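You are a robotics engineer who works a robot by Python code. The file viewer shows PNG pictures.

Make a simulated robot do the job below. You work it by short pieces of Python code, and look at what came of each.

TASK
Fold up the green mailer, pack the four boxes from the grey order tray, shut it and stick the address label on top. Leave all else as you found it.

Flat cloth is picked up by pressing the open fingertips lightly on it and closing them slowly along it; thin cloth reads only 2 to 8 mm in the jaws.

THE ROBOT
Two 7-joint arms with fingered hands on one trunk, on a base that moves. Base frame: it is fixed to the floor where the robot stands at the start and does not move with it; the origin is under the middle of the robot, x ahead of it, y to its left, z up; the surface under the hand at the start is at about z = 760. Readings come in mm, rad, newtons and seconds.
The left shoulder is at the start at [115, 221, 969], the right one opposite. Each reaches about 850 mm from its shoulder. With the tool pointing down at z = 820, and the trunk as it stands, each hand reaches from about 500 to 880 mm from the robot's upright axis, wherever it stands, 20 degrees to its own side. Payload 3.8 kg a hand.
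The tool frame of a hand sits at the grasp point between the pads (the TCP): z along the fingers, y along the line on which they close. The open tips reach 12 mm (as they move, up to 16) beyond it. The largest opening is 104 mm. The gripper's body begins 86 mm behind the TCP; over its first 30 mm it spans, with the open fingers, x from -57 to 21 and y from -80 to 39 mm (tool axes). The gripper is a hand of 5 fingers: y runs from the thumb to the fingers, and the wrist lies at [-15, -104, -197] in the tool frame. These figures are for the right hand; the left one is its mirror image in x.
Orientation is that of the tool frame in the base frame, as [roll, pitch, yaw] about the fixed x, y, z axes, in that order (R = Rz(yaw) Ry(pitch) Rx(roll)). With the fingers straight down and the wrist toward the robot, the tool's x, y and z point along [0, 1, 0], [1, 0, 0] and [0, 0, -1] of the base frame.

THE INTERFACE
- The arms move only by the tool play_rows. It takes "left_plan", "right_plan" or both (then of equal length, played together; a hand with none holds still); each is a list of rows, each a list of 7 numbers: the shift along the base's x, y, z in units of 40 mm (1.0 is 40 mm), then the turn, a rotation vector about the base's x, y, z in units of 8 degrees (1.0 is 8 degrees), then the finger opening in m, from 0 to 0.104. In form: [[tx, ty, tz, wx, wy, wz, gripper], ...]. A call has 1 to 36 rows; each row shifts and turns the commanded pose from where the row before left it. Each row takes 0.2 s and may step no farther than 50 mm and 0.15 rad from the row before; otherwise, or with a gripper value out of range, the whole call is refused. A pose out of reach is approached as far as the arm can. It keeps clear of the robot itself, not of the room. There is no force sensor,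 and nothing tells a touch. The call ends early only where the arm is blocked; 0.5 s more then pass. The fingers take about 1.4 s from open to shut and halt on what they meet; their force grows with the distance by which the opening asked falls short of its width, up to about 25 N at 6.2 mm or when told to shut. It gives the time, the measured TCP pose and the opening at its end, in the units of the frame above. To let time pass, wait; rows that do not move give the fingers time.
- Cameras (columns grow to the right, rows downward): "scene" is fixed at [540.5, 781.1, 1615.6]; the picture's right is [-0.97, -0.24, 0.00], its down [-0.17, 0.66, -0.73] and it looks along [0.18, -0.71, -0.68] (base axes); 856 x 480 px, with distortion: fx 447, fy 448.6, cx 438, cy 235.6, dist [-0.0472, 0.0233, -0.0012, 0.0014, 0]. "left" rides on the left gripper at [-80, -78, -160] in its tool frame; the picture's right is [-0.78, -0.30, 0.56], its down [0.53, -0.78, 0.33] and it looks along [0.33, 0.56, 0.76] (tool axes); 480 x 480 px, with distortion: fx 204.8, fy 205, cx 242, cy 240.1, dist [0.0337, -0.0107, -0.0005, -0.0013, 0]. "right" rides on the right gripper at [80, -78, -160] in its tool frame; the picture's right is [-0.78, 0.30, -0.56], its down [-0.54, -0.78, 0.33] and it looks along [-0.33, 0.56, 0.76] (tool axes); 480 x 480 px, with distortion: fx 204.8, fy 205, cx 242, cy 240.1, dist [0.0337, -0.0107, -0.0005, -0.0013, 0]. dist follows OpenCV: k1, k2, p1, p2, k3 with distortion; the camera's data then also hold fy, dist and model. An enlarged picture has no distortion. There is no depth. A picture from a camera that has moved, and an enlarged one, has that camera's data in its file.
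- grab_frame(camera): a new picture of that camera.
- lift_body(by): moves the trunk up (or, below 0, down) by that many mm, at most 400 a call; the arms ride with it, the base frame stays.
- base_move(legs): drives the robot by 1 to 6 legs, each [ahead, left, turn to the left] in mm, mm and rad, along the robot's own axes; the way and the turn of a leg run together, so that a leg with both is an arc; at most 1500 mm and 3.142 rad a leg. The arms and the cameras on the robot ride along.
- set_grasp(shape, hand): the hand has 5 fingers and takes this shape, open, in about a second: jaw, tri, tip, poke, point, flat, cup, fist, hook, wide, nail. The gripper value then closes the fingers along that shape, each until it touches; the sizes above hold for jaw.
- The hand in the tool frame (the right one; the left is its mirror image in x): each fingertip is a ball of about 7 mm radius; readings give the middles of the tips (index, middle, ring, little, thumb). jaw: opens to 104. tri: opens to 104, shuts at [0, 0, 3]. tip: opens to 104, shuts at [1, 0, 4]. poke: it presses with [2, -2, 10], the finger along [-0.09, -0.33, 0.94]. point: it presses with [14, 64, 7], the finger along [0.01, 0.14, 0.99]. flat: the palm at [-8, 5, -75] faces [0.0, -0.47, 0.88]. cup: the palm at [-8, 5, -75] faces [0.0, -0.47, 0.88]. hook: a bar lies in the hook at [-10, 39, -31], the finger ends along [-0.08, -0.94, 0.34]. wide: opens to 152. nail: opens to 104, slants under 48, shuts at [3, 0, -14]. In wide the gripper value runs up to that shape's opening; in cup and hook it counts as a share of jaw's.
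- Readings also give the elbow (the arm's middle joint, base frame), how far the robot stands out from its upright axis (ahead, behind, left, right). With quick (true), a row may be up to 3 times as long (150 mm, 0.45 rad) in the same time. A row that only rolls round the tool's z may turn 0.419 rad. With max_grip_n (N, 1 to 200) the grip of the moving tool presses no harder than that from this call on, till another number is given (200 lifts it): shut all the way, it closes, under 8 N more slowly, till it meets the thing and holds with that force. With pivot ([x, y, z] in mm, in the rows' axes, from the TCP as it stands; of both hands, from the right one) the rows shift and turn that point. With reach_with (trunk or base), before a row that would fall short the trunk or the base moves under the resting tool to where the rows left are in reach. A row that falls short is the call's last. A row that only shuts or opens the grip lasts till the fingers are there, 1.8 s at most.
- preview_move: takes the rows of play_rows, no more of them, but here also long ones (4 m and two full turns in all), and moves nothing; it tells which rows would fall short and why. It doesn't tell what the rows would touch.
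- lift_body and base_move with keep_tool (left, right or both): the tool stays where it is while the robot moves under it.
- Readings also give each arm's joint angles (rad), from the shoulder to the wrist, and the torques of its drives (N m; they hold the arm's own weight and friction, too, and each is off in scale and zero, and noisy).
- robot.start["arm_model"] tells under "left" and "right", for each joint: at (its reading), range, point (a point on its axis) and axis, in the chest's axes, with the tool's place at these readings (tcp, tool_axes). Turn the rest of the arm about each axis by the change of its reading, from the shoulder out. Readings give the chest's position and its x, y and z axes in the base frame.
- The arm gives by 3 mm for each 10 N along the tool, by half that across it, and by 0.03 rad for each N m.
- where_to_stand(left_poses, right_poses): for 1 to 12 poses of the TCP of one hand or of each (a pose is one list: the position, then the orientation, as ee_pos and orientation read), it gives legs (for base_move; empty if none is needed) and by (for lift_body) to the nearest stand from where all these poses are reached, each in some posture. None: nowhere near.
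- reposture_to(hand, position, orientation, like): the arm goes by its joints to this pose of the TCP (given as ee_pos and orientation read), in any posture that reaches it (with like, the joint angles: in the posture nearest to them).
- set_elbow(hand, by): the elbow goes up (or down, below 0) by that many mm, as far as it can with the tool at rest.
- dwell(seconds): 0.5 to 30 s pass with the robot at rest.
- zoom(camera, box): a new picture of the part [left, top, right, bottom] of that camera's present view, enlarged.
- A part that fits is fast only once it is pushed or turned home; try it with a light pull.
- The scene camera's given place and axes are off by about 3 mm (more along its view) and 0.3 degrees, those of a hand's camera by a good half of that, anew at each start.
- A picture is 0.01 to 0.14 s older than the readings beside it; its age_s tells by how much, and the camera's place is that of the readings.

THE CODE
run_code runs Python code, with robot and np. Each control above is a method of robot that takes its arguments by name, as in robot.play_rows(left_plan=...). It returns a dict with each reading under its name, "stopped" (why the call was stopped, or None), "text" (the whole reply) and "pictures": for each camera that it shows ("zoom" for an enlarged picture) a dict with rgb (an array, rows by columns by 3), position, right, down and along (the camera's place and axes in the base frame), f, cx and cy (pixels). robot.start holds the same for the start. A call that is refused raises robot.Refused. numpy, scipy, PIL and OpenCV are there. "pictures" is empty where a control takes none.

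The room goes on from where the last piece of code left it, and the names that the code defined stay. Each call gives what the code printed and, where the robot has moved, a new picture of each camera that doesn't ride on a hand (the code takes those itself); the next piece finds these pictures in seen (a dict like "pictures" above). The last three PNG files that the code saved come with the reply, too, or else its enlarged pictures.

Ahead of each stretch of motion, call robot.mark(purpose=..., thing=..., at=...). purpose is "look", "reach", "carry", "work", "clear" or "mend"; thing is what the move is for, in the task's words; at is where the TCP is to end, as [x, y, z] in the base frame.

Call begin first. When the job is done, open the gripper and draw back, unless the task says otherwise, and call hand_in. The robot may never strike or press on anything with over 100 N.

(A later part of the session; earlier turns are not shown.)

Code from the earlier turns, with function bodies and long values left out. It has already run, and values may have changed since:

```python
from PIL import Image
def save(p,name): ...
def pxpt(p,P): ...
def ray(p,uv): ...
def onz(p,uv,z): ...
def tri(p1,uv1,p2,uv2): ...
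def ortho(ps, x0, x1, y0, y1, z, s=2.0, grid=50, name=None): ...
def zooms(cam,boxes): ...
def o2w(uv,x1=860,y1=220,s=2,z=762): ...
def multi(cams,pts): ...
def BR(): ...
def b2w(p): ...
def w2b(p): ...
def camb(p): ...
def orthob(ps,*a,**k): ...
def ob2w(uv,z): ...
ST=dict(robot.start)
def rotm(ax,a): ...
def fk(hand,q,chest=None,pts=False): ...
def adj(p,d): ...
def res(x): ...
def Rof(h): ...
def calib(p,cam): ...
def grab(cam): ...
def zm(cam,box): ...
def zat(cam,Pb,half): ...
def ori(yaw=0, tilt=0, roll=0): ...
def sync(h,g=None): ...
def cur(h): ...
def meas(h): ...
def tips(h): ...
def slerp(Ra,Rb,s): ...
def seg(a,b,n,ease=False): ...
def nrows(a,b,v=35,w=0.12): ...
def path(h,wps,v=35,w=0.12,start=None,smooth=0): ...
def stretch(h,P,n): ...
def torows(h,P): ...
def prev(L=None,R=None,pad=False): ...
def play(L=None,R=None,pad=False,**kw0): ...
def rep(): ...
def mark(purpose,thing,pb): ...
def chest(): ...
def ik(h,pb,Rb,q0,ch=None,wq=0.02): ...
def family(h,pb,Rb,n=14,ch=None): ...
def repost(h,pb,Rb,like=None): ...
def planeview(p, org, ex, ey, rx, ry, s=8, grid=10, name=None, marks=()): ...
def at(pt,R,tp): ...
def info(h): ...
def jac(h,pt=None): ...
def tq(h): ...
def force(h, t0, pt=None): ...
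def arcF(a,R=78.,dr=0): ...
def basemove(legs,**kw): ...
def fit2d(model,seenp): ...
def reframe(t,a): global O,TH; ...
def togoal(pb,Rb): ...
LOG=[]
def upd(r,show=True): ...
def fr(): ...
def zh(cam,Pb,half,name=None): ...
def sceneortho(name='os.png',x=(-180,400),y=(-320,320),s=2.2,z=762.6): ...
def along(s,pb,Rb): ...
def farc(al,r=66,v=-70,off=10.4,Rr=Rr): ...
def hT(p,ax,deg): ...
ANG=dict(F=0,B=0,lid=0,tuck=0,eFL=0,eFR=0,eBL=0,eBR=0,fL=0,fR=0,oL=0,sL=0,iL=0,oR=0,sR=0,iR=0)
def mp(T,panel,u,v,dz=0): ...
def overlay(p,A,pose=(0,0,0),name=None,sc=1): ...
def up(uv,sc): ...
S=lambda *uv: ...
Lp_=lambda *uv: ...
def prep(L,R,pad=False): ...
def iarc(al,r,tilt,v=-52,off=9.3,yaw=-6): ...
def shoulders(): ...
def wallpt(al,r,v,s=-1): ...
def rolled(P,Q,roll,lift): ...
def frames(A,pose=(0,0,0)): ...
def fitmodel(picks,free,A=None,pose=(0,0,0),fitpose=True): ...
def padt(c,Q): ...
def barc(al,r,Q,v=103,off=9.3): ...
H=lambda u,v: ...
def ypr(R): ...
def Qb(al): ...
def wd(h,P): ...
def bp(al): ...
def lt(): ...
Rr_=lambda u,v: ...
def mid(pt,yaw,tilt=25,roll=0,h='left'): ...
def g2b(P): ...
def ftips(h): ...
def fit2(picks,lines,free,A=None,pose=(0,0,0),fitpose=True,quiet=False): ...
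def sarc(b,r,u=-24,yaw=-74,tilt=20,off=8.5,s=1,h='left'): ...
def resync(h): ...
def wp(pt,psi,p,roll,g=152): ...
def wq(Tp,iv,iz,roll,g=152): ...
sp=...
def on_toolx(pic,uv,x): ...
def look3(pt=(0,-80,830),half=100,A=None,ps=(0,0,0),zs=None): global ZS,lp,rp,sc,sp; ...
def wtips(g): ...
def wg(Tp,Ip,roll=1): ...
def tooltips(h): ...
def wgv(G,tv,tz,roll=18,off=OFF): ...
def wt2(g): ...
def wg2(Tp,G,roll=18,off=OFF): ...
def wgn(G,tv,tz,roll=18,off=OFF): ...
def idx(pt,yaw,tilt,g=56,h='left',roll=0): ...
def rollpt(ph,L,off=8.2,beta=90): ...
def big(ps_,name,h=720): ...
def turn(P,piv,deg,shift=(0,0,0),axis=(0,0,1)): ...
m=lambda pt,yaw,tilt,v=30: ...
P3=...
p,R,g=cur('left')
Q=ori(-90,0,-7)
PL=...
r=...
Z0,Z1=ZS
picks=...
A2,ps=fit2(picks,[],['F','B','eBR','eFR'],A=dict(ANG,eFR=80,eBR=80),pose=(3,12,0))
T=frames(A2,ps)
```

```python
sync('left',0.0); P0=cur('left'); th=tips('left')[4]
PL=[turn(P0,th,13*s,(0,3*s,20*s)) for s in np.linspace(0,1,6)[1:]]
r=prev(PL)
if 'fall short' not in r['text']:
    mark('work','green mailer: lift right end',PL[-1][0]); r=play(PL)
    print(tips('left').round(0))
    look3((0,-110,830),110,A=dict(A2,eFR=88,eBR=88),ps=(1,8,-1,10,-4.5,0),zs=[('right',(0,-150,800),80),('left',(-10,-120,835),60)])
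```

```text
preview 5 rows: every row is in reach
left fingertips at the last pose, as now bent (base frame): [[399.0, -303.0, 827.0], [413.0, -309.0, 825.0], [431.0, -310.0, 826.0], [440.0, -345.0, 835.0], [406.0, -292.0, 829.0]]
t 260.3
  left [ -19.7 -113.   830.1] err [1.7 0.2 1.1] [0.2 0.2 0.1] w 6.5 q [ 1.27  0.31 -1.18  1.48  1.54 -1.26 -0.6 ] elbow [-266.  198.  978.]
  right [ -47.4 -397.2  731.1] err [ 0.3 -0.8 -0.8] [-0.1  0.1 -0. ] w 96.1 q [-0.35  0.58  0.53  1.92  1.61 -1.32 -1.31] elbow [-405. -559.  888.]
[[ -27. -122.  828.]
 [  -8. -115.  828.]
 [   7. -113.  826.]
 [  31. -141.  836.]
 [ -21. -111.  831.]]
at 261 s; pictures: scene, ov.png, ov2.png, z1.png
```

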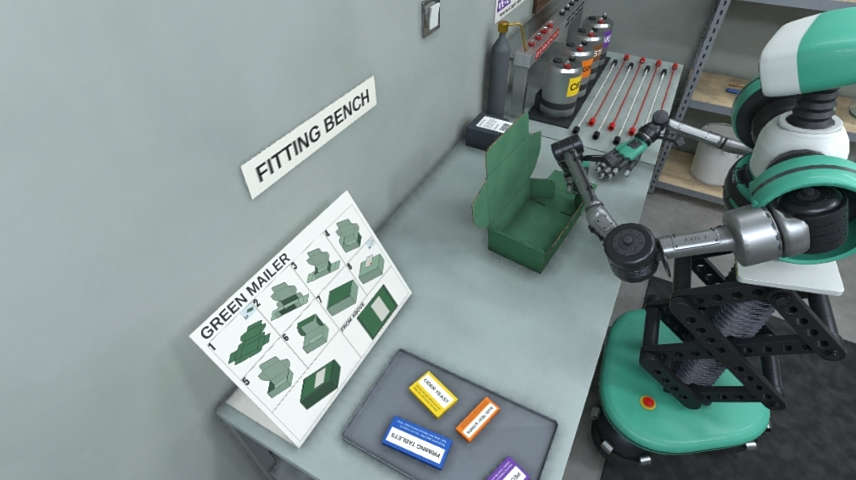

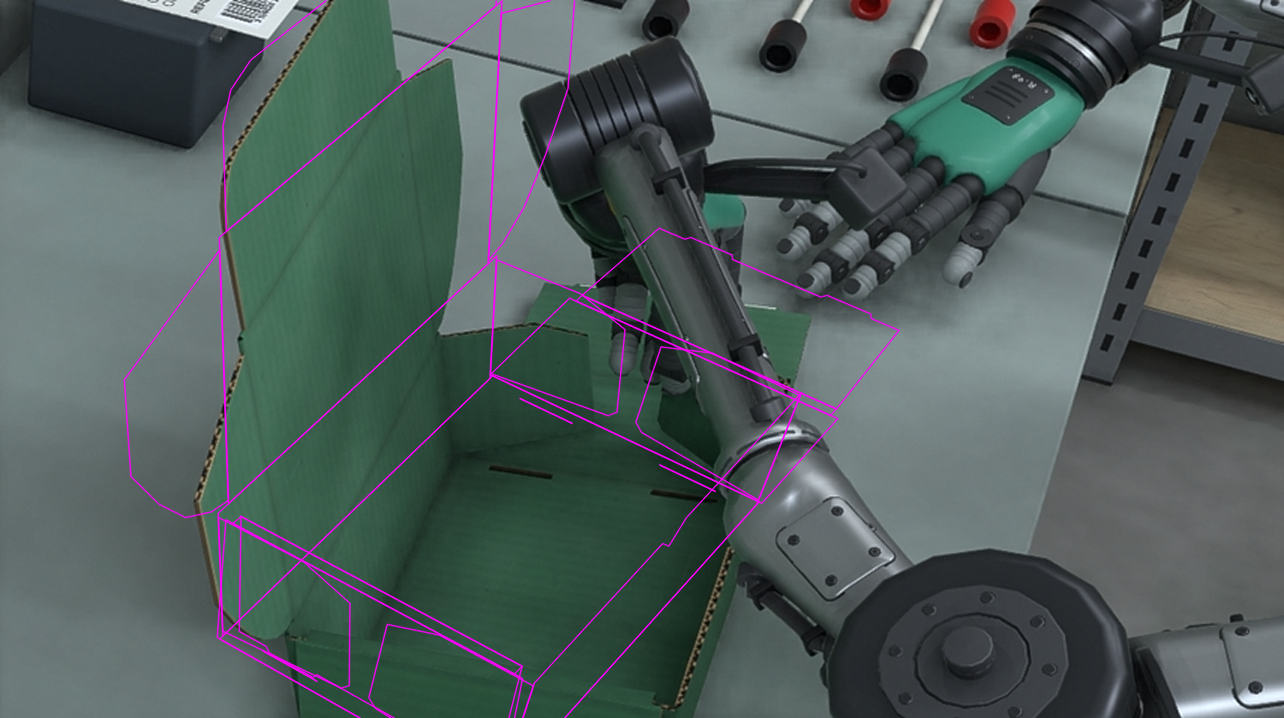

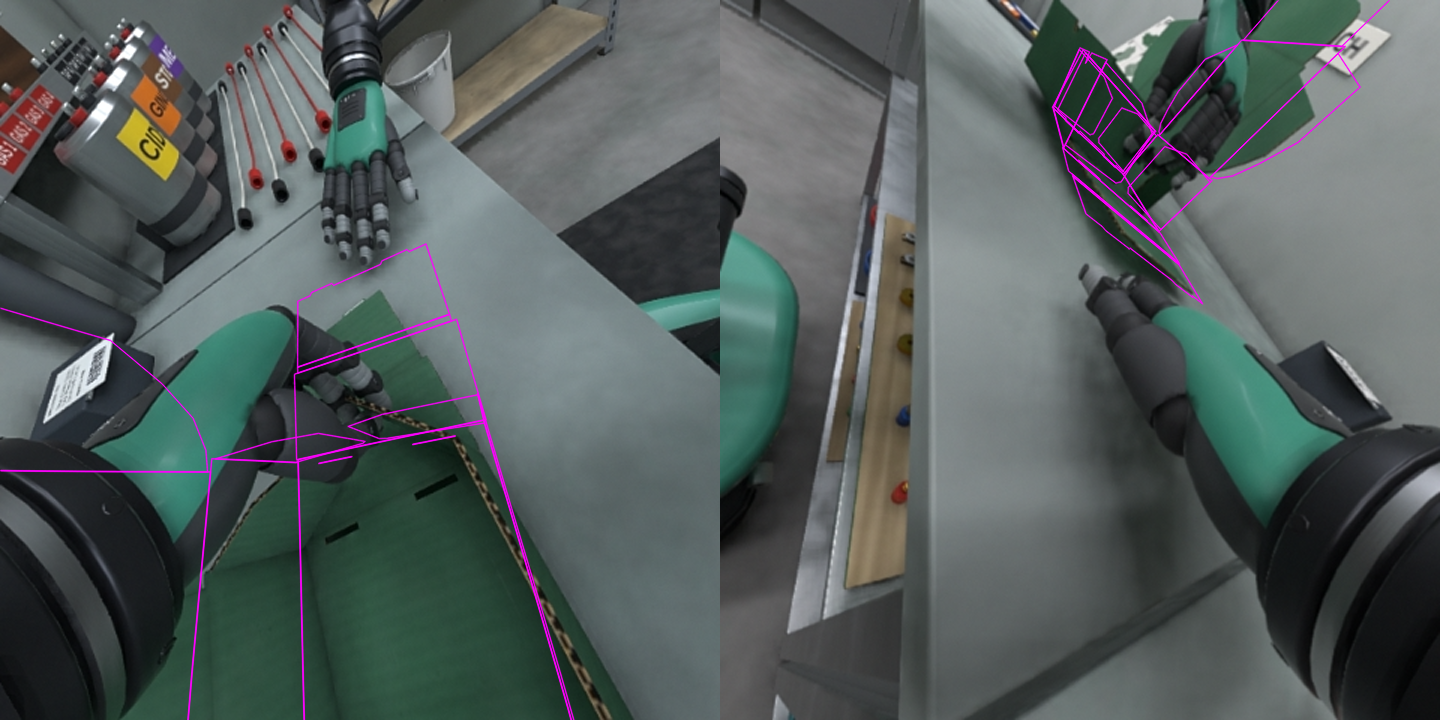

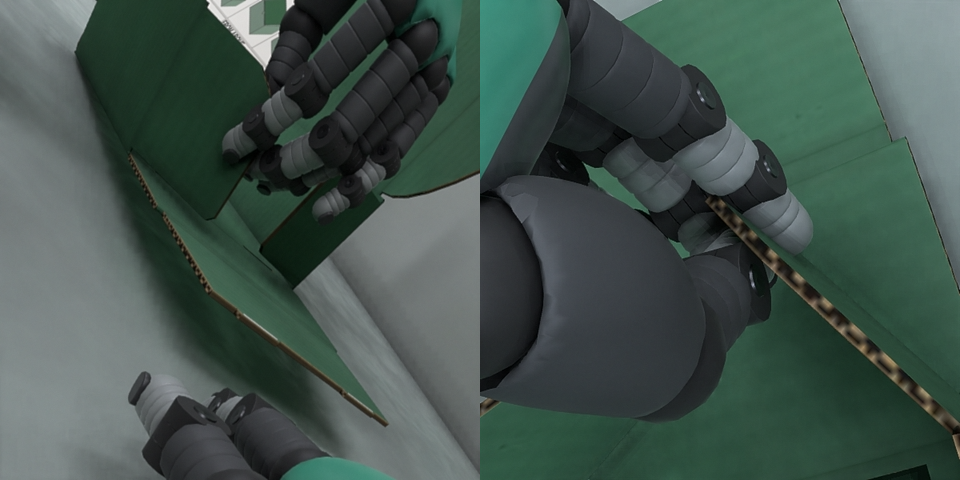

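```python
Z0,Z1=ZS
picks=[(sp,S(197,502),'fL',273,178),(sp,S(452,60),'fR',273,-178),(sp,S(440,335),'eBR',152.5,-118),(sp,S(532,324),'eBR',149,-165),(sp,S(587,335),'eBR',136.5,-190),(sp,S(810,316),'iR',-70.7,-281.3),(sp,S(544,285),'iR',70.7,-281.3),
 (sp,S(490,468),'floor',56,-114),(sp,S(551,476),'floor',25,-114),(sp,S(651,493),'floor',-25,-114),(sp,S(678,708),'F',-154.5,118),(sp,S(289,634),'oL',78,199.4),
 (Z0,(209,292),'iR',-70.7,-281.3),(Z0,(388,424),'iR',70.7,-281.3),(Z0,(131,152),'oR',-78,-120.5),(Z0,(295,287),'eBR',79.8,-118),(Z0,(214,217),'eFR',-84,-190),(Z0,(76,52),'floor',-76.5,120.5),
 (Z1,(228,199),'eFR',-136.5,-190),(Z1,(478,433),'eFR',-152.5,-118),(Z1,(425,138),'oR',-78,-199.4)]
A2,ps=fit2(picks,[],['F','B','eBR','eFR','oR'],A=dict(ANG,eFR=40,eBR=62),pose=(-30,30,18,10,-4,0))
Image.fromarray(overlay(sp,A2,ps,sc=1.5)).save('ov.png'); big([overlay(Z0,A2,ps,sc=1.5),overlay(Z1,A2,ps,sc=1.5)],'z1.png'); print(ST['left_fingertips'])
T=frames(A2,ps); print([mp(T,*q).round(1) for q in (('iR',-70.7,-281.3),('iR',70.7,-281.3),('floor',-76,-120),('floor',76,-120),('floor',-76,120),('floor',76,120),('eFR',-110,-190),('eBR',110,-190))])
```

```text
pose [-35.7  34.3  14.9  11.3  -3.5   7.2] {'F': 83.3, 'B': 85.3, 'eBR': 66.0, 'eFR': 51.2, 'oR': 1.2} res [ 1.2  2.6  2.3  0.8  0.7  2.1  5.8  3.3  3.1  3.   4.8  0.9 10.5 18.6
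 19.4 30.   3.  60.3  1.2 32.3 26.2] []
[[-9.0, 7.3, 3.3], [11.1, 4.8, 1.0], [26.8, 6.0, 1.1], [42.4, 38.7, -11.3], [-1.4, -2.0, -0.9]]
[array([ -31.5, -254.9,  793.7]), array([ 104.1, -219.8,  774.4]), array([ -78. , -100.6,  786.5]), array([ 67.7, -62.8, 765.8]), array([-139.1,  131.4,  779.9]), array([  6.7, 169.2, 759.2]), array([ -12.9, -127.1,  820.2]), array([  19.8, -102.3,  813.4])]
at 261 s; pictures: ov.png, z1.png
```

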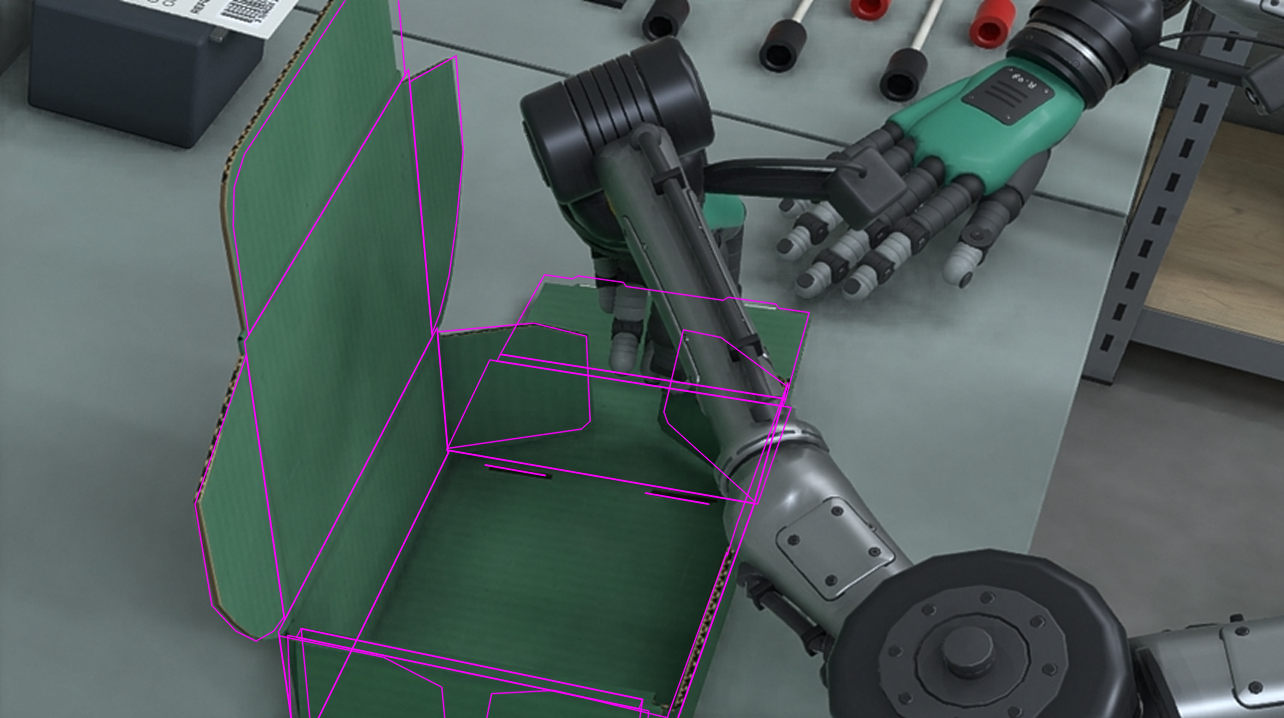

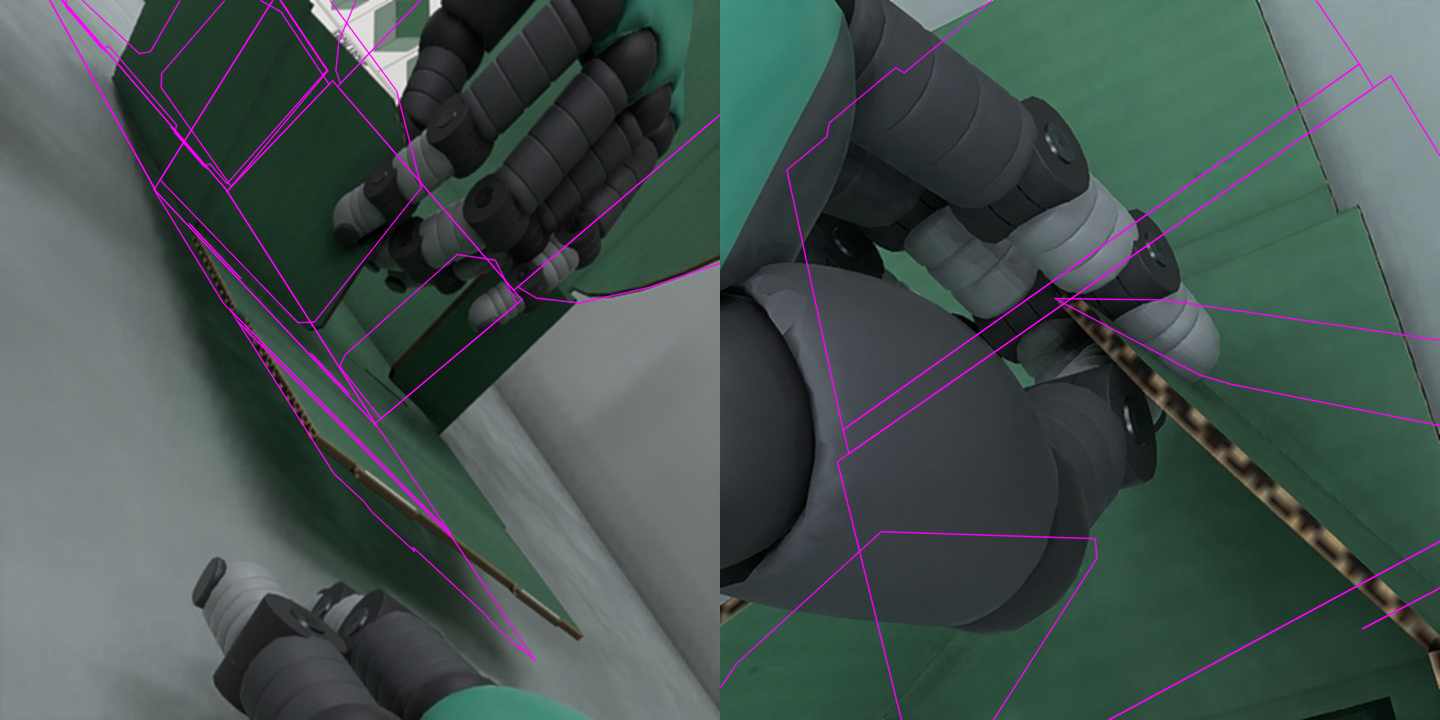

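```python
look3((-20,-60,830),130,A=A2,ps=ps,zs=[('right',(0,-150,800),80),('left',(-30,-110,835),90)])
save(sp,'sp.png') if False else None
big(ZS,'z1.png')
```

```text
at 261 s; pictures: ov.png, ov2.png, z1.png
```

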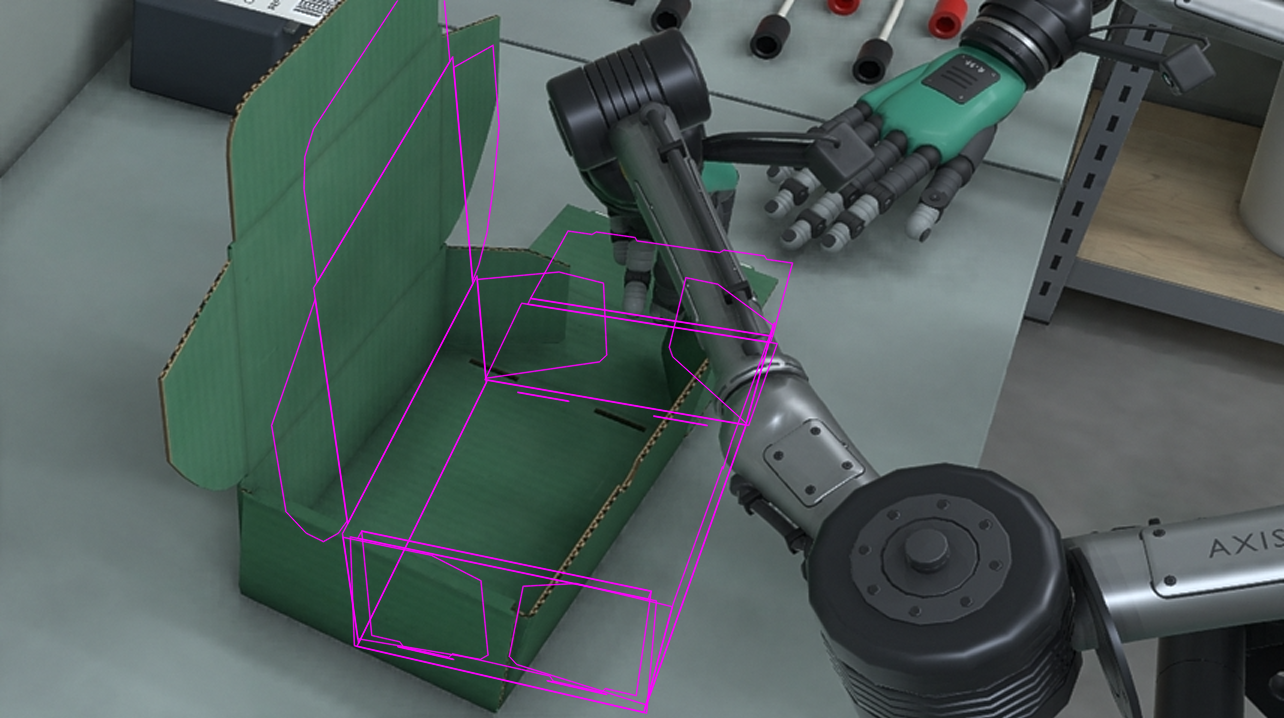

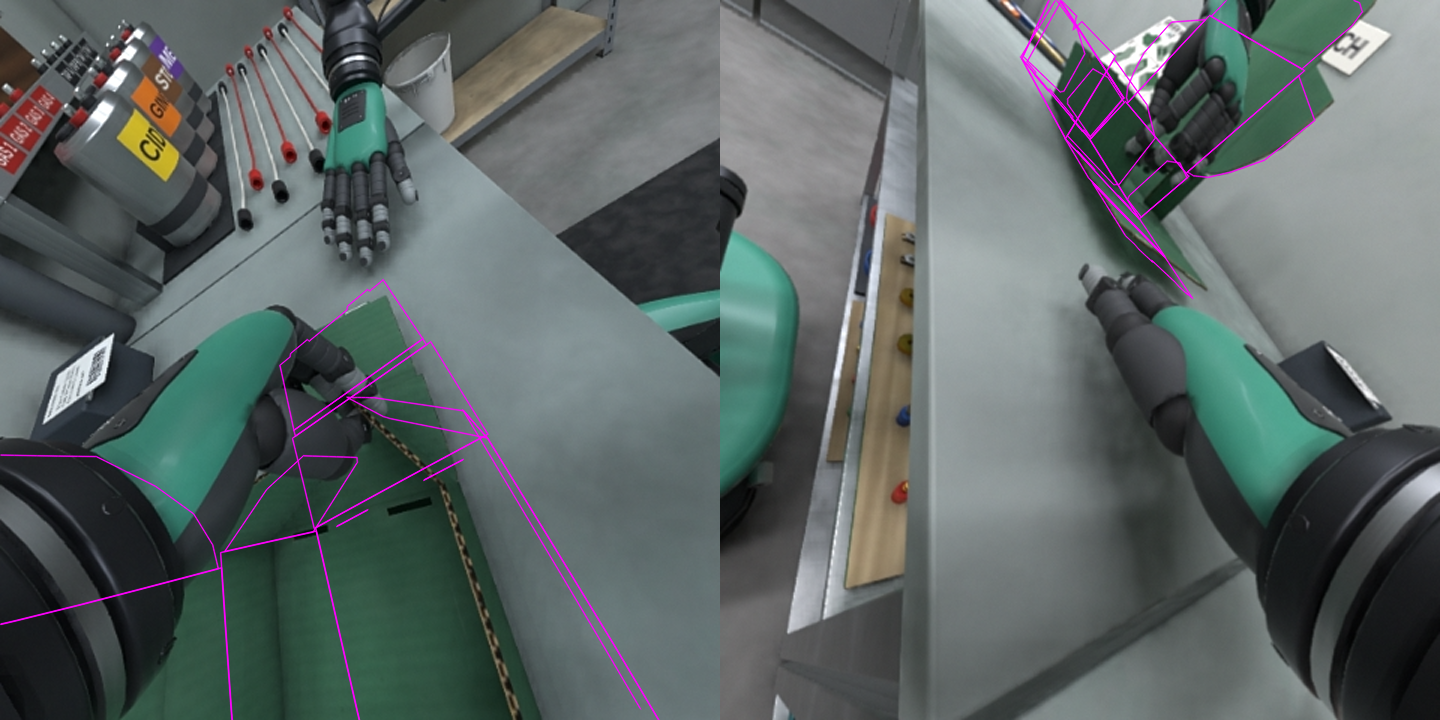

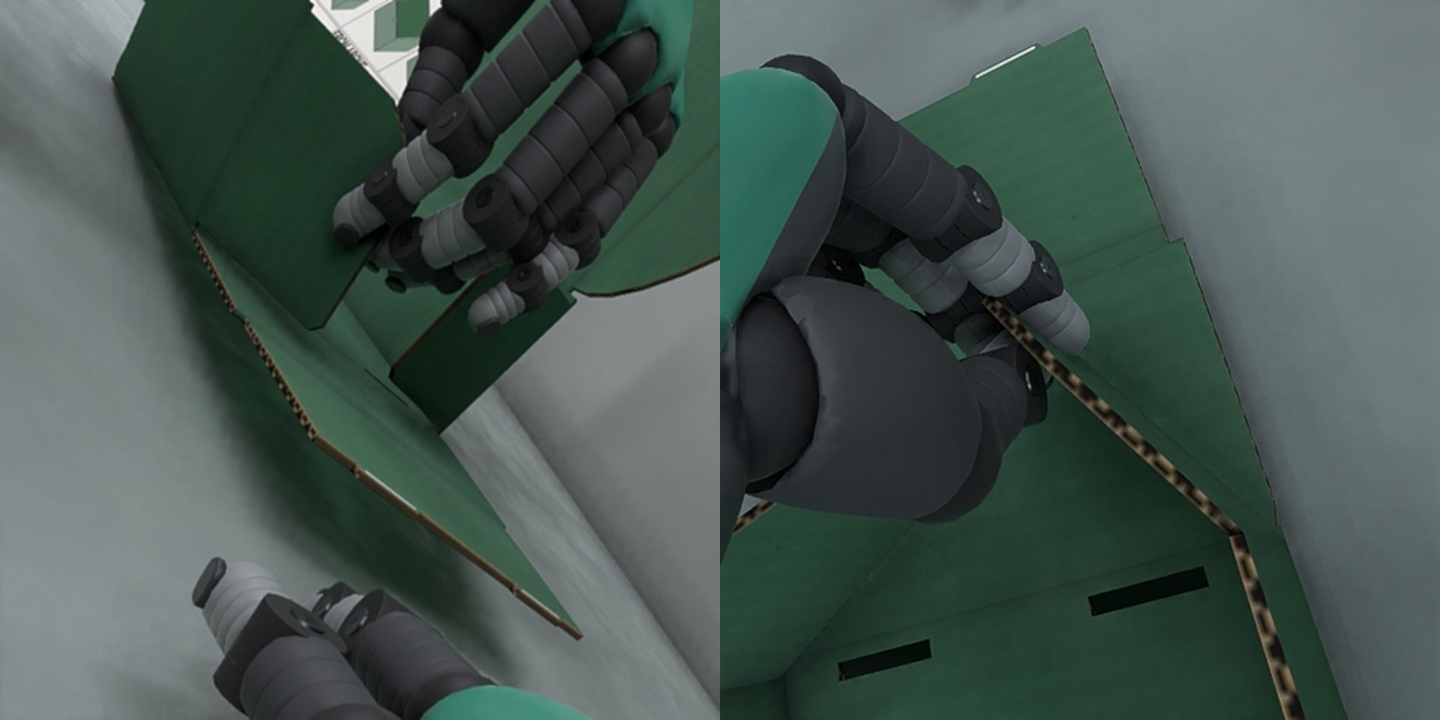

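```python
Z0,Z1=ZS; Q_=lambda u,v:up((u-720,v),1.5)
picks=[(sp,S(161,377),'fL',273,178),(sp,S(168,460),'fL',220,178),(sp,S(498,16),'fR',273,-178),(sp,S(446,245),'eBR',152.5,-118),(sp,S(527,249),'eBR',149,-165),(sp,S(569,266),'eBR',136.5,-190),(sp,S(778,279),'iR',-70.7,-281.3),(sp,S(568,205),'iR',70.7,-281.3),
 (sp,S(471,360),'floor',56,-114),(sp,S(518,379),'floor',25,-114),(sp,S(595,410),'floor',-25,-114),(sp,S(644,429),'floor',-56,-114),(sp,S(529,616),'F',-154.5,118),(sp,S(240,592),'oL',78,120.5),(sp,S(494,712),'oL',-78,120.5),
 (Z0,S(313,437),'iR',-70.7,-281.3),(Z0,S(581,636),'iR',70.7,-281.3),(Z0,S(196,227),'oR',-78,-120.5),(Z0,S(442,431),'eBR',79.8,-118),(Z0,S(318,328),'eFR',-84,-190),(Z0,S(114,78),'floor',-76.5,120.5),
 (Z1,Q_(989,298),'eFR',-136.5,-190),(Z1,Q_(1236,534),'eFR',-152.5,-118),(Z1,Q_(1183,239),'oR',-78,-199.4),(Z1,Q_(1087,28),'iR',-70.7,-281.3),(Z1,Q_(1205,576),'floor',-56,-114),(Z1,Q_(839,671),'floor',56,-114)]
A2,ps=fit2(picks,[],['F','B','eBR','eFR','oR'],A=dict(ANG,eFR=25,eBR=62),pose=(10,50,8,10,-4,0))
Image.fromarray(overlay(sp,A2,ps,sc=1.5)).save('ov.png'); big([overlay(Z0,A2,ps,sc=1.5),overlay(Z1,A2,ps,sc=1.5)],'z1.png'); print(ST['left_fingertips'])
T=frames(A2,ps); print([mp(T,*q).round(1) for q in (('iR',-70.7,-281.3),('iR',70.7,-281.3),('floor',-76,-120),('floor',76,-120),('floor',-76,120),('floor',76,120),('eFR',-110,-190),('eBR',110,-190))])
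```

```text
pose [12.1 50.9  5.2  9.2 -4.2 -0.1] {'F': 84.8, 'B': 84.6, 'eBR': 63.5, 'eFR': 31.9, 'oR': 0.3} res [0.7 0.4 0.6 0.4 0.1 0.7 0.6 0.4 0.6 0.4 0.3 0.7 0.8 1.4 2.2 1.2 0.8 1.5
 0.9 1.4 1.4 0.6 0.9 0.6 0.9 1.4 1.2] []
[[-9.0, 7.3, 3.3], [11.1, 4.8, 1.0], [26.8, 6.0, 1.1], [42.4, 38.7, -11.3], [-1.4, -2.0, -0.9]]
[array([ -32.7, -234.8,  792.8]), array([ 108.1, -221.9,  792.1]), array([-52.6, -75.2, 780. ]), array([ 98.7, -61.3, 779.3]), array([-74.5, 163.2, 762.4]), array([ 76.8, 177. , 761.6]), array([ -13.1, -128. ,  820.9]), array([ 41.2, -93.9, 821.1])]
at 261 s; pictures: ov.png, z1.png
```

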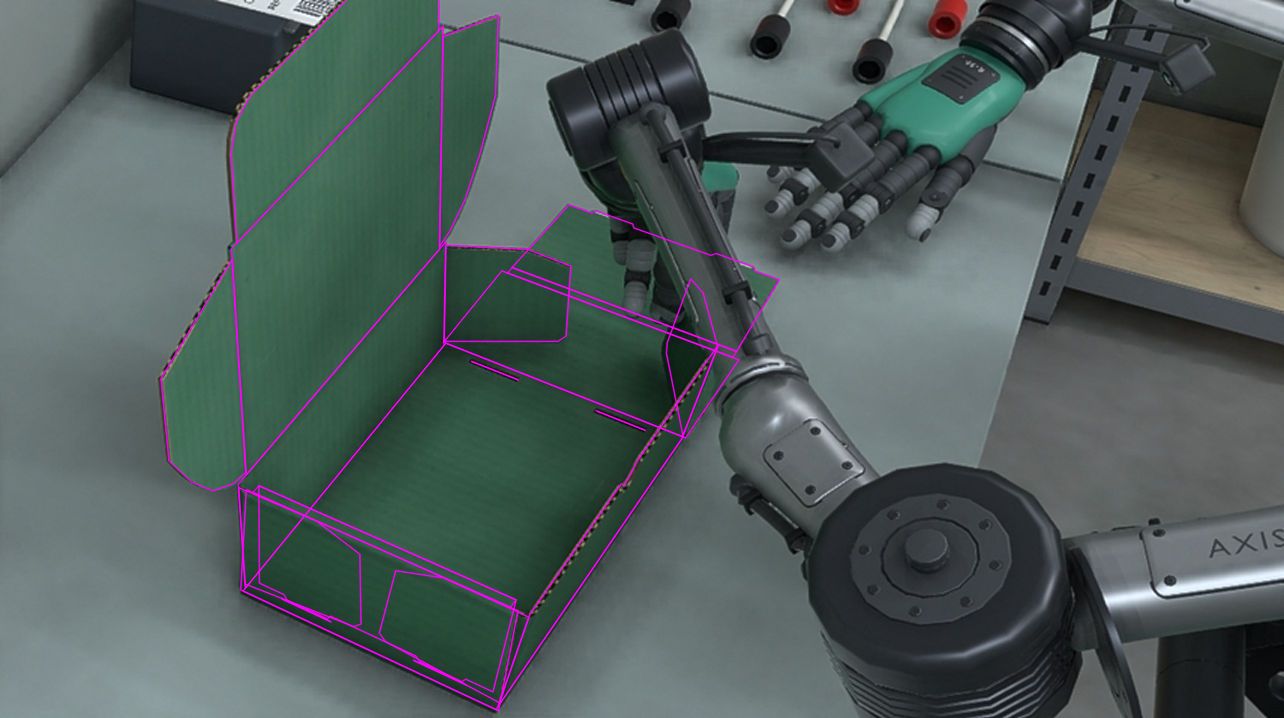

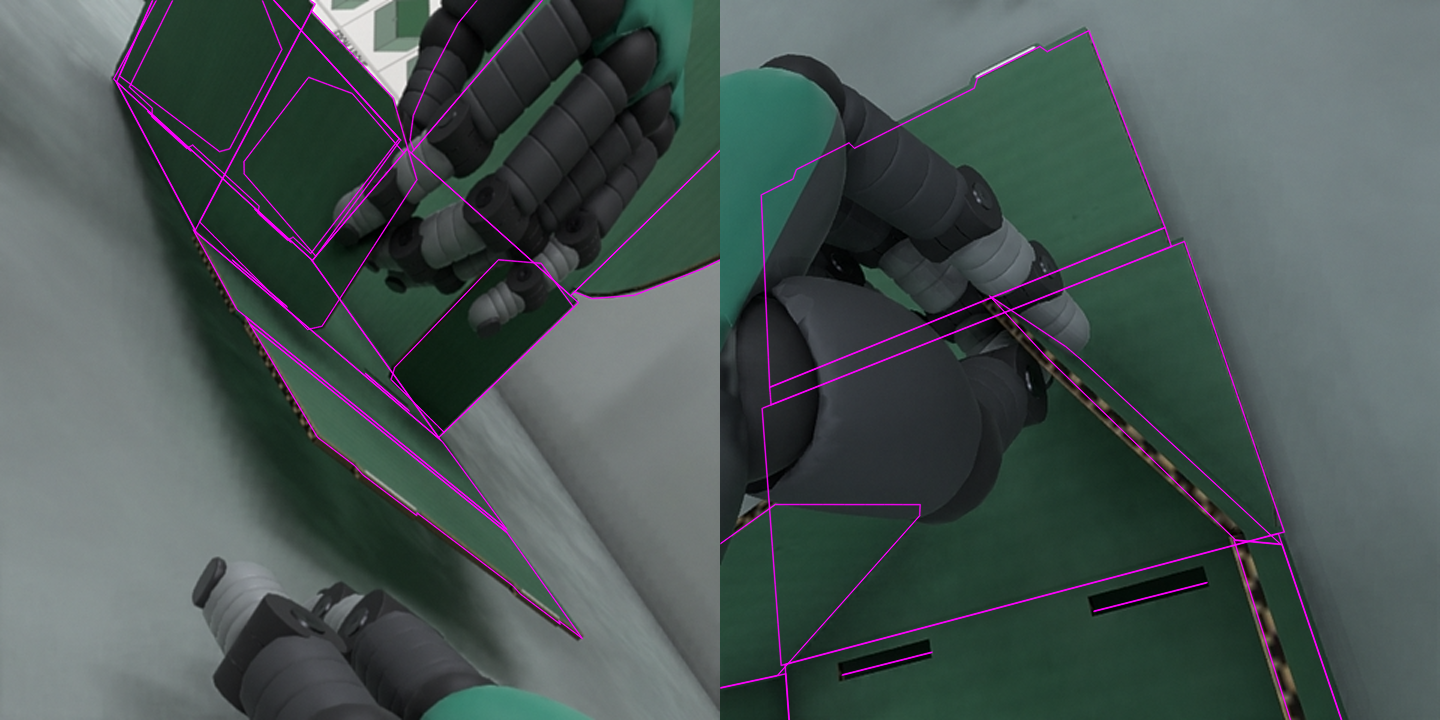

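```python
reframe((12.1,50.9),np.radians(5.2)); ANG.update(F=85,B=84.6,eBR=63.5,eFR=32)
print(ST['right_fingertips']); MF=np.abs(np.array(ST['right_fingertips'][1]))*[1,1,-1]
sync('right',0.104); print(tips('right').round(0), tips('left').round(0), shoulders())
PR=path('right',[m((-22,-310,773),76,17,30),m((-5,-243,772),78,17,22)],smooth=1)
print([ (P[0]+np.array(ST['right_fingertips'])@P[1].T)[:,2].round(0).tolist() for P in PR[-1:]])
r=prev(None,PR)
if 'fall short' not in r['text']:
    mark('reach','green mailer: right side wall',PR[-1][0]); r=play(None,PR)
    print(tips('right').round(0))
    look3((0,-110,830),130,A=ANG,ps=(0,0,0,9.2,-4.2,0),zs=[('right',(0,-200,790),80)])
```

```text
frame [ 508. -162.    0.] -20.9 edge [array([-234., -134.,  760.]), array([-274.,  163.,  760.])]
[[12.5, 96.4, -25.1], [-11.9, 103.3, -14.8], [-32.5, 97.5, -24.7], [-54.4, 75.2, -36.9], [39.8, 56.6, -47.0]]
[[ -82. -356.  782.]
 [ -56. -356.  774.]
 [ -39. -370.  782.]
 [ -27. -401.  787.]
 [-123. -388.  792.]] [[ -55. -169.  828.]
 [ -35. -164.  828.]
 [ -20. -163.  826.]
 [   2. -193.  836.]
 [ -48. -159.  831.]] [array([-517.,   74., 1099.]), array([-427., -358., 1109.])]
[[780.0, 772.0, 780.0, 785.0, 789.0]]
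preview 7 rows: every row is in reach
right fingertips at the last pose, as now bent (base frame): [[391.0, -382.0, 781.0], [416.0, -386.0, 773.0], [430.0, -405.0, 781.0], [435.0, -437.0, 787.0], [344.0, -403.0, 790.0]]
t 262.9
  left [ -46.2 -160.4  828.6] err [ 2.  -0.  -0.4] [ 0.   0.1 -0. ] w 0.1 q [ 1.27  0.31 -1.18  1.48  1.54 -1.26 -0.6 ] elbow [-264.  169.  979.]
  right [ -36.2 -331.9  729.1] err [0.1 1.  1.5] [-0.4 -0.1  0.1] w 96.1 q [ 0.04  0.64  0.12  1.8   1.5  -1.27 -1.2 ] elbow [-378. -552.  867.]
[[ -30. -246.  779.]
 [  -5. -242.  773.]
 [  14. -254.  780.]
 [  30. -283.  786.]
 [ -67. -284.  790.]]
at 263 s; pictures: scene, ov.png, ov2.png, z1.png
```

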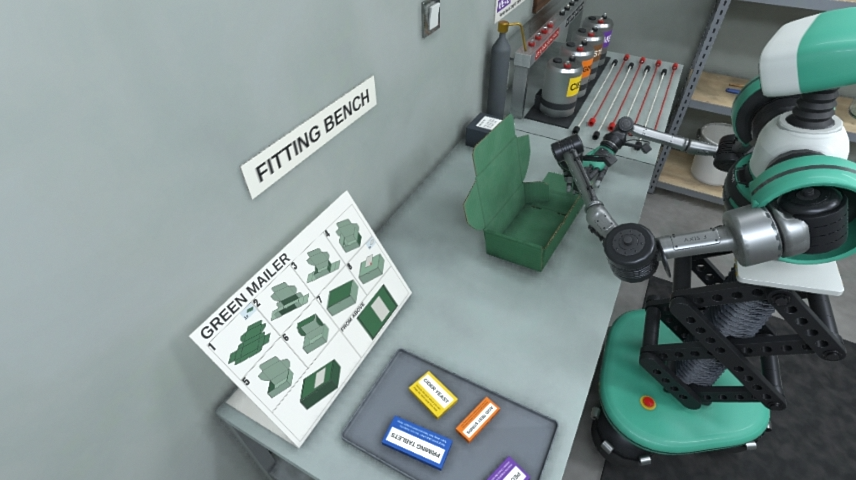

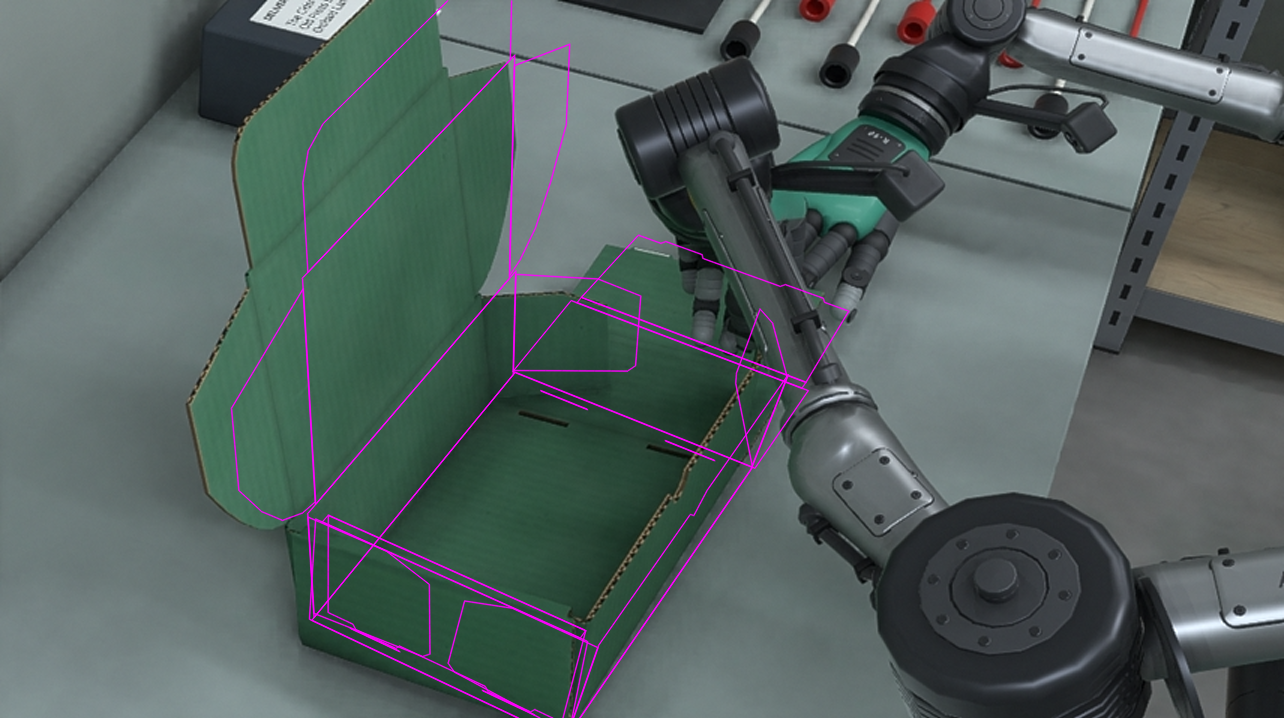

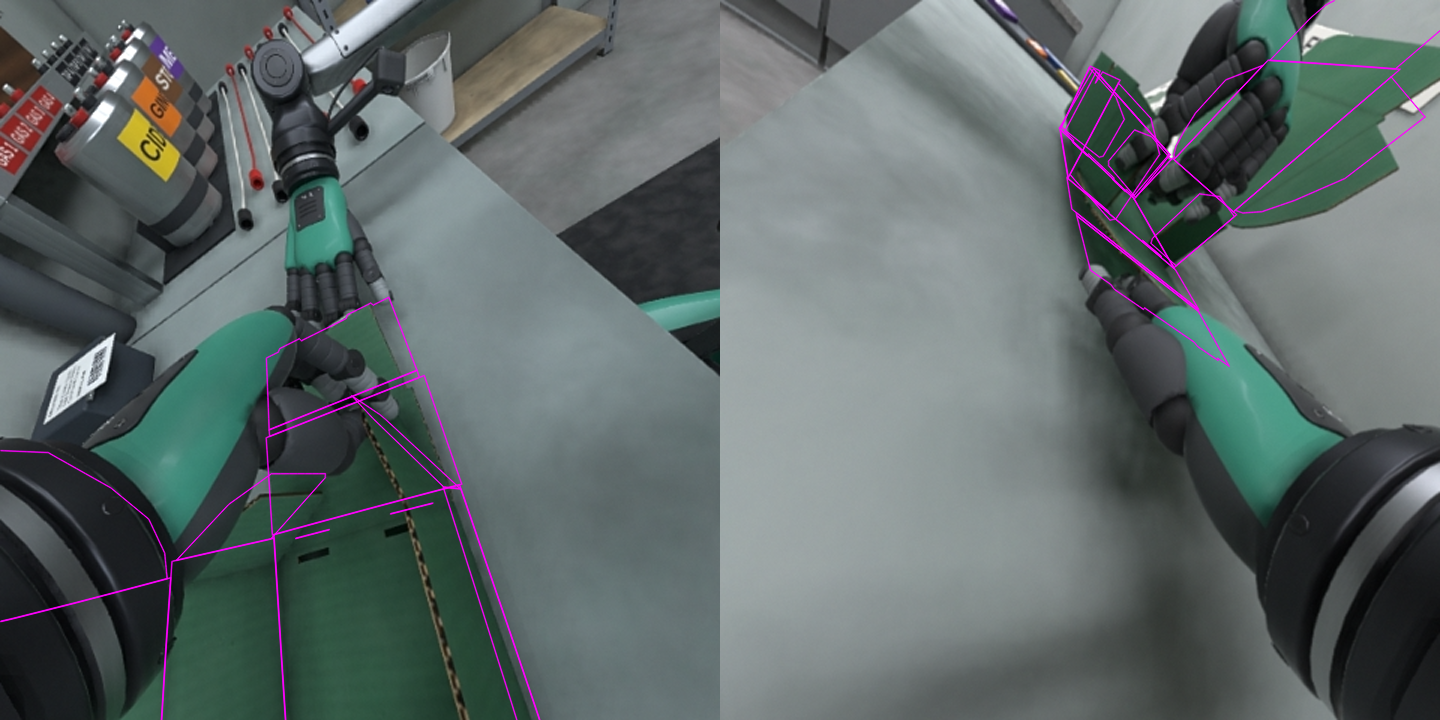

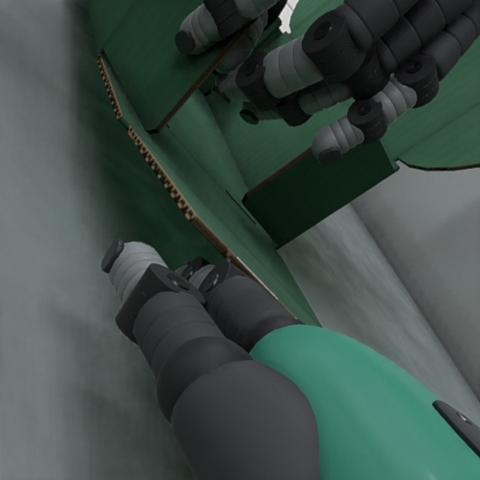

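```python
look3((0,-80,830),130,A=ANG,ps=(10,10,0,9.2,-4.2,0),zs=[('right',(0,-220,790),80),('left',(-20,-170,800),100)])
big([sp],'ov.png'); big(ZS,'z1.png')
```

```text
at 263 s; pictures: ov2.png, ov.png, z1.png
```

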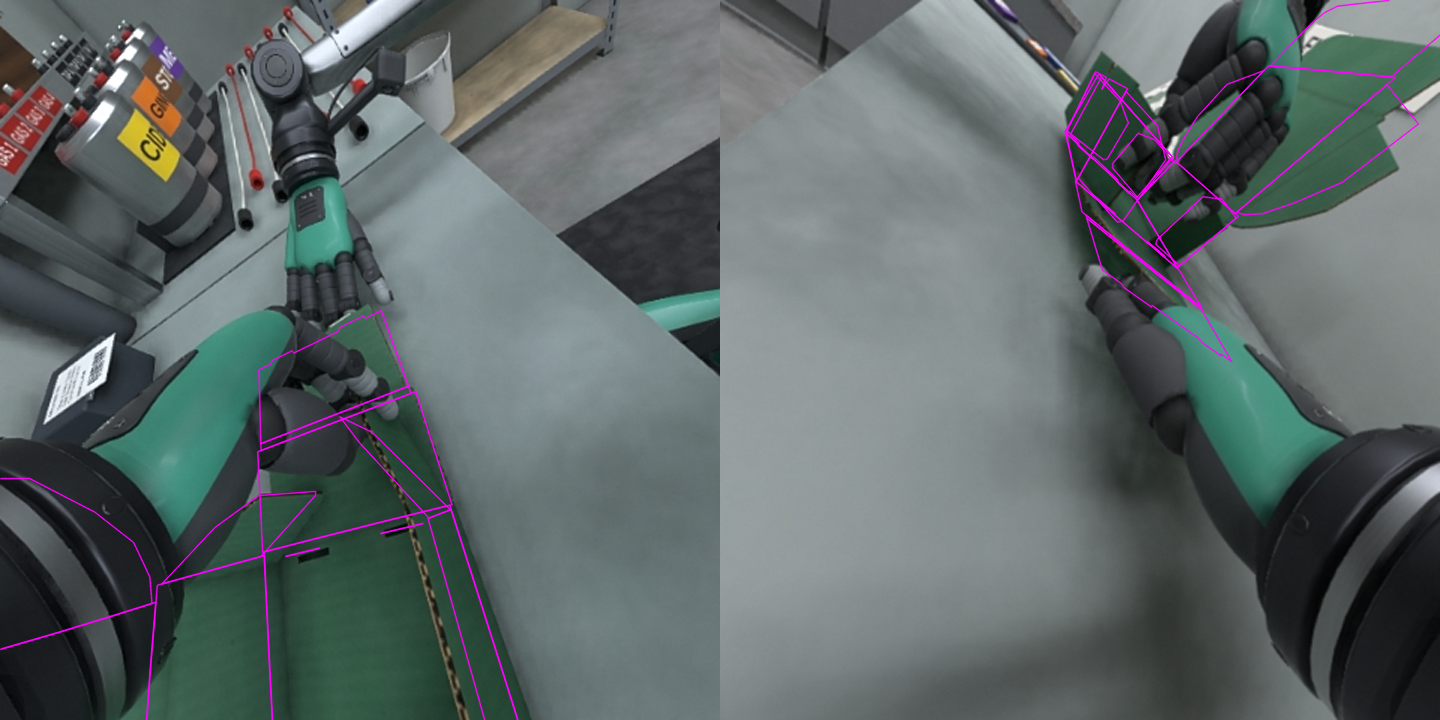

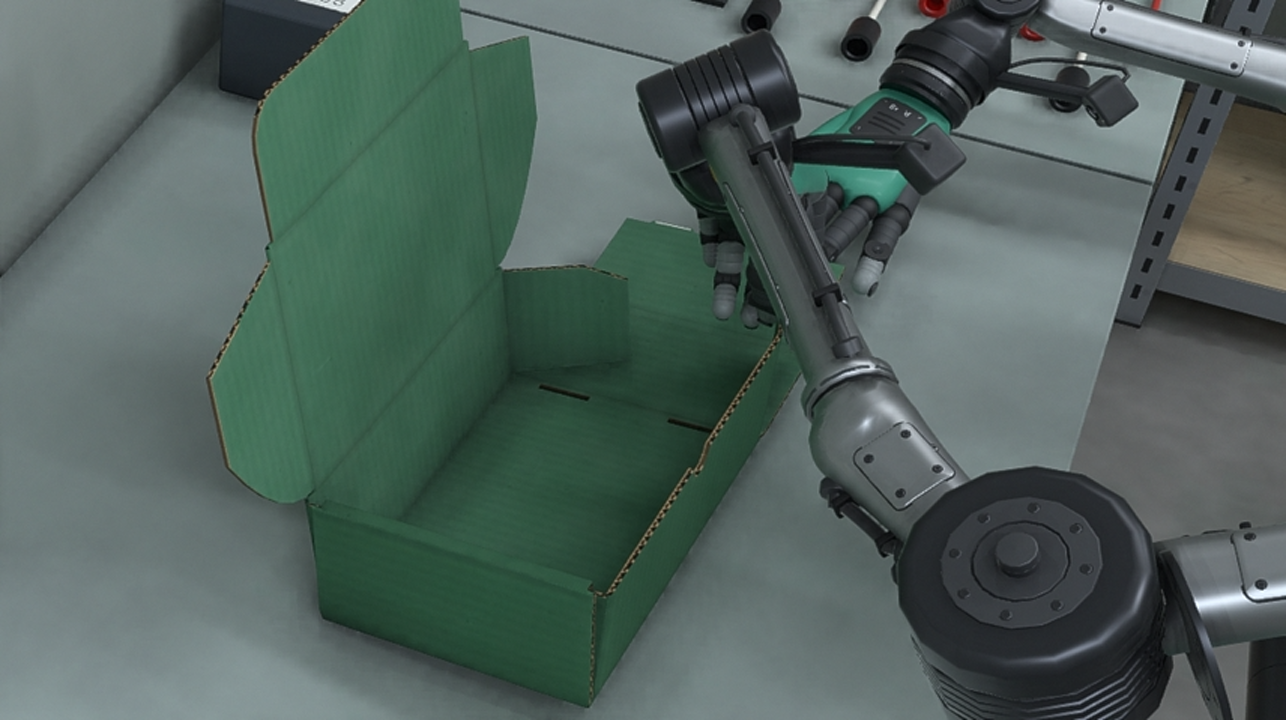

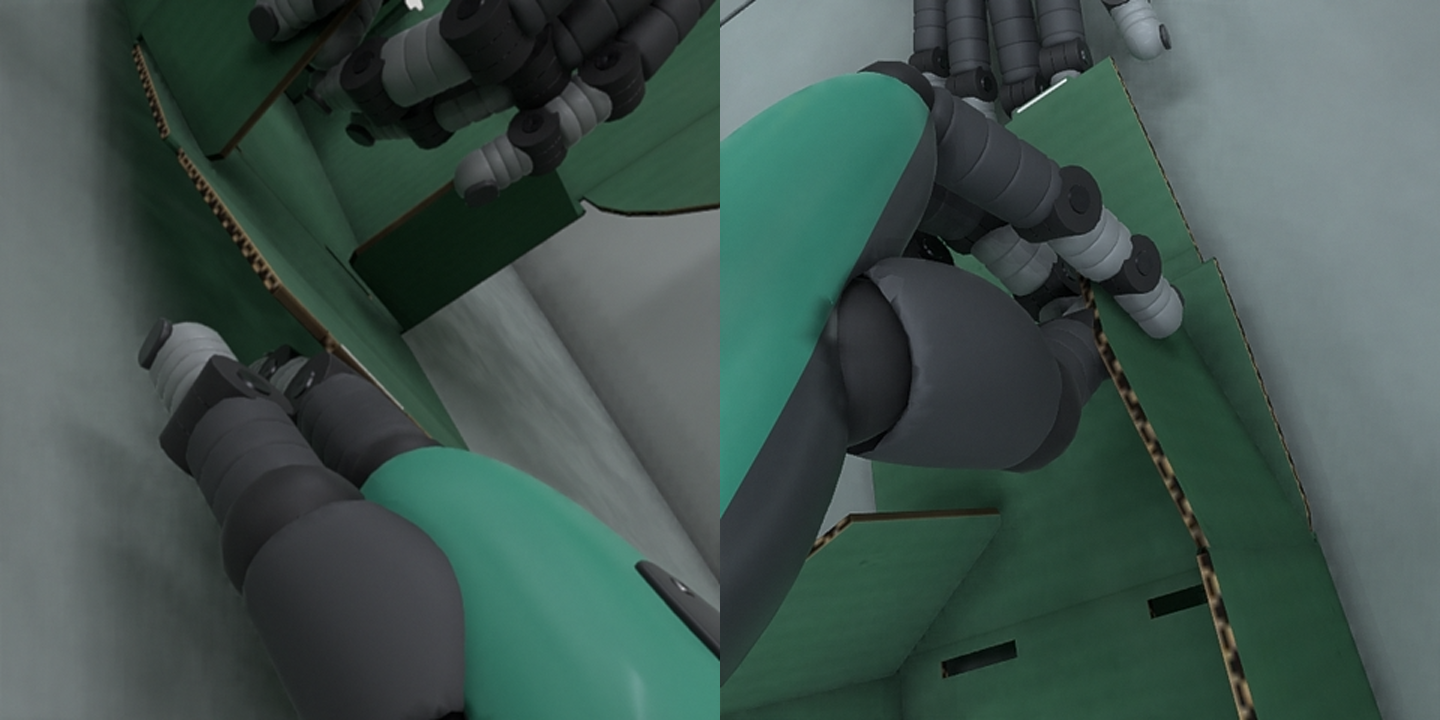

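```python
Z0,Z1=ZS; S2=lambda *uv: up(uv,720/sp['rgb'].shape[0])
picks=[(sp,S2(209,377),'fL',273,178),(sp,S2(228,469),'fL',220,178),(sp,S2(527,37),'fR',273,-178),(sp,S2(503,269),'eBR',152.5,-118),(sp,S2(584,266),'eBR',149,-165),(sp,S2(627,279),'eBR',136.5,-190),(sp,S2(628,219),'iR',70.7,-281.3),
 (sp,S2(540,386),'floor',56,-114),(sp,S2(589,398),'floor',25,-114),(sp,S2(669,421),'floor',-25,-114),(sp,S2(607,593),'F',-154.5,118),(sp,S2(320,617),'oL',78,120.5),(sp,S2(589,706),'oL',-78,120.5),
 (Z0,S(270,285),'iR',-70.7,-281.3),(Z0,S(136,45),'oR',-78,-120.5),(Z0,S(405,332),'eBR',79.8,-118),(Z0,S(222,157),'eFR',-84,-190),
 (Z1,Q_(1086,279),'eFR',-136.5,-190),(Z1,Q_(1204,548),'eFR',-152.5,-118),(Z1,Q_(1214,259),'oR',-78,-199.4),(Z1,Q_(1112,58),'iR',-70.7,-281.3),(Z1,Q_(942,670),'floor',56,-114)]
A2,ps=fit2(picks,[],['F','B','eBR','eFR','oR'],A=dict(ANG,eFR=10,eBR=62),pose=(10,10,2,10,-4,5))
Image.fromarray(overlay(sp,A2,ps,sc=1.5)).save('ov.png'); big([overlay(Z0,A2,ps,sc=1.5),overlay(Z1,A2,ps,sc=1.5)],'z1.png'); print(ST['left_fingertips'])
T=frames(A2,ps); print([mp(T,*q).round(1) for q in (('iR',-70.7,-281.3),('iR',70.7,-281.3),('floor',-76,-120),('floor',76,-120),('floor',-76,120),('floor',76,120),('eFR',-110,-190),('eFR',-110,-118),('eBR',110,-190))]); print(tips('left').round(0))
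```

```text
pose [ 0.9 13.5  2.2 12.2 -1.6  7.4] {'F': 84.7, 'B': 84.6, 'eBR': 63.3, 'eFR': 14.6, 'oR': 5.9} res [0.9 1.  0.9 1.  0.6 0.6 0.5 0.7 1.  0.1 0.6 1.3 0.3 1.2 0.9 0.4 0.1 2.7
 1.7 0.7 0.6 1.4] []
[[-11.7, 2.2, 2.8], [10.6, 5.6, 2.3], [27.0, 4.3, 1.4], [43.3, 34.7, -12.5], [0.7, 4.9, -3.0]]
[array([ -56.6, -268.6,  806. ]), array([  83.5, -263.8,  787.5]), array([ -70. , -109. ,  786.5]), array([  80.6, -103.8,  766.7]), array([-78.9, 130.8, 780.9]), array([ 71.7, 136. , 761.1]), array([ -48.6, -175.1,  820.9]), array([ -69.3, -106.2,  820. ]), array([  27. , -135.1,  814.3])]
[[ -58. -164.  827.]
 [ -35. -165.  825.]
 [ -19. -161.  824.]
 [   3. -189.  836.]
 [ -44. -165.  831.]]
at 263 s; pictures: ov.png, z1.png
```

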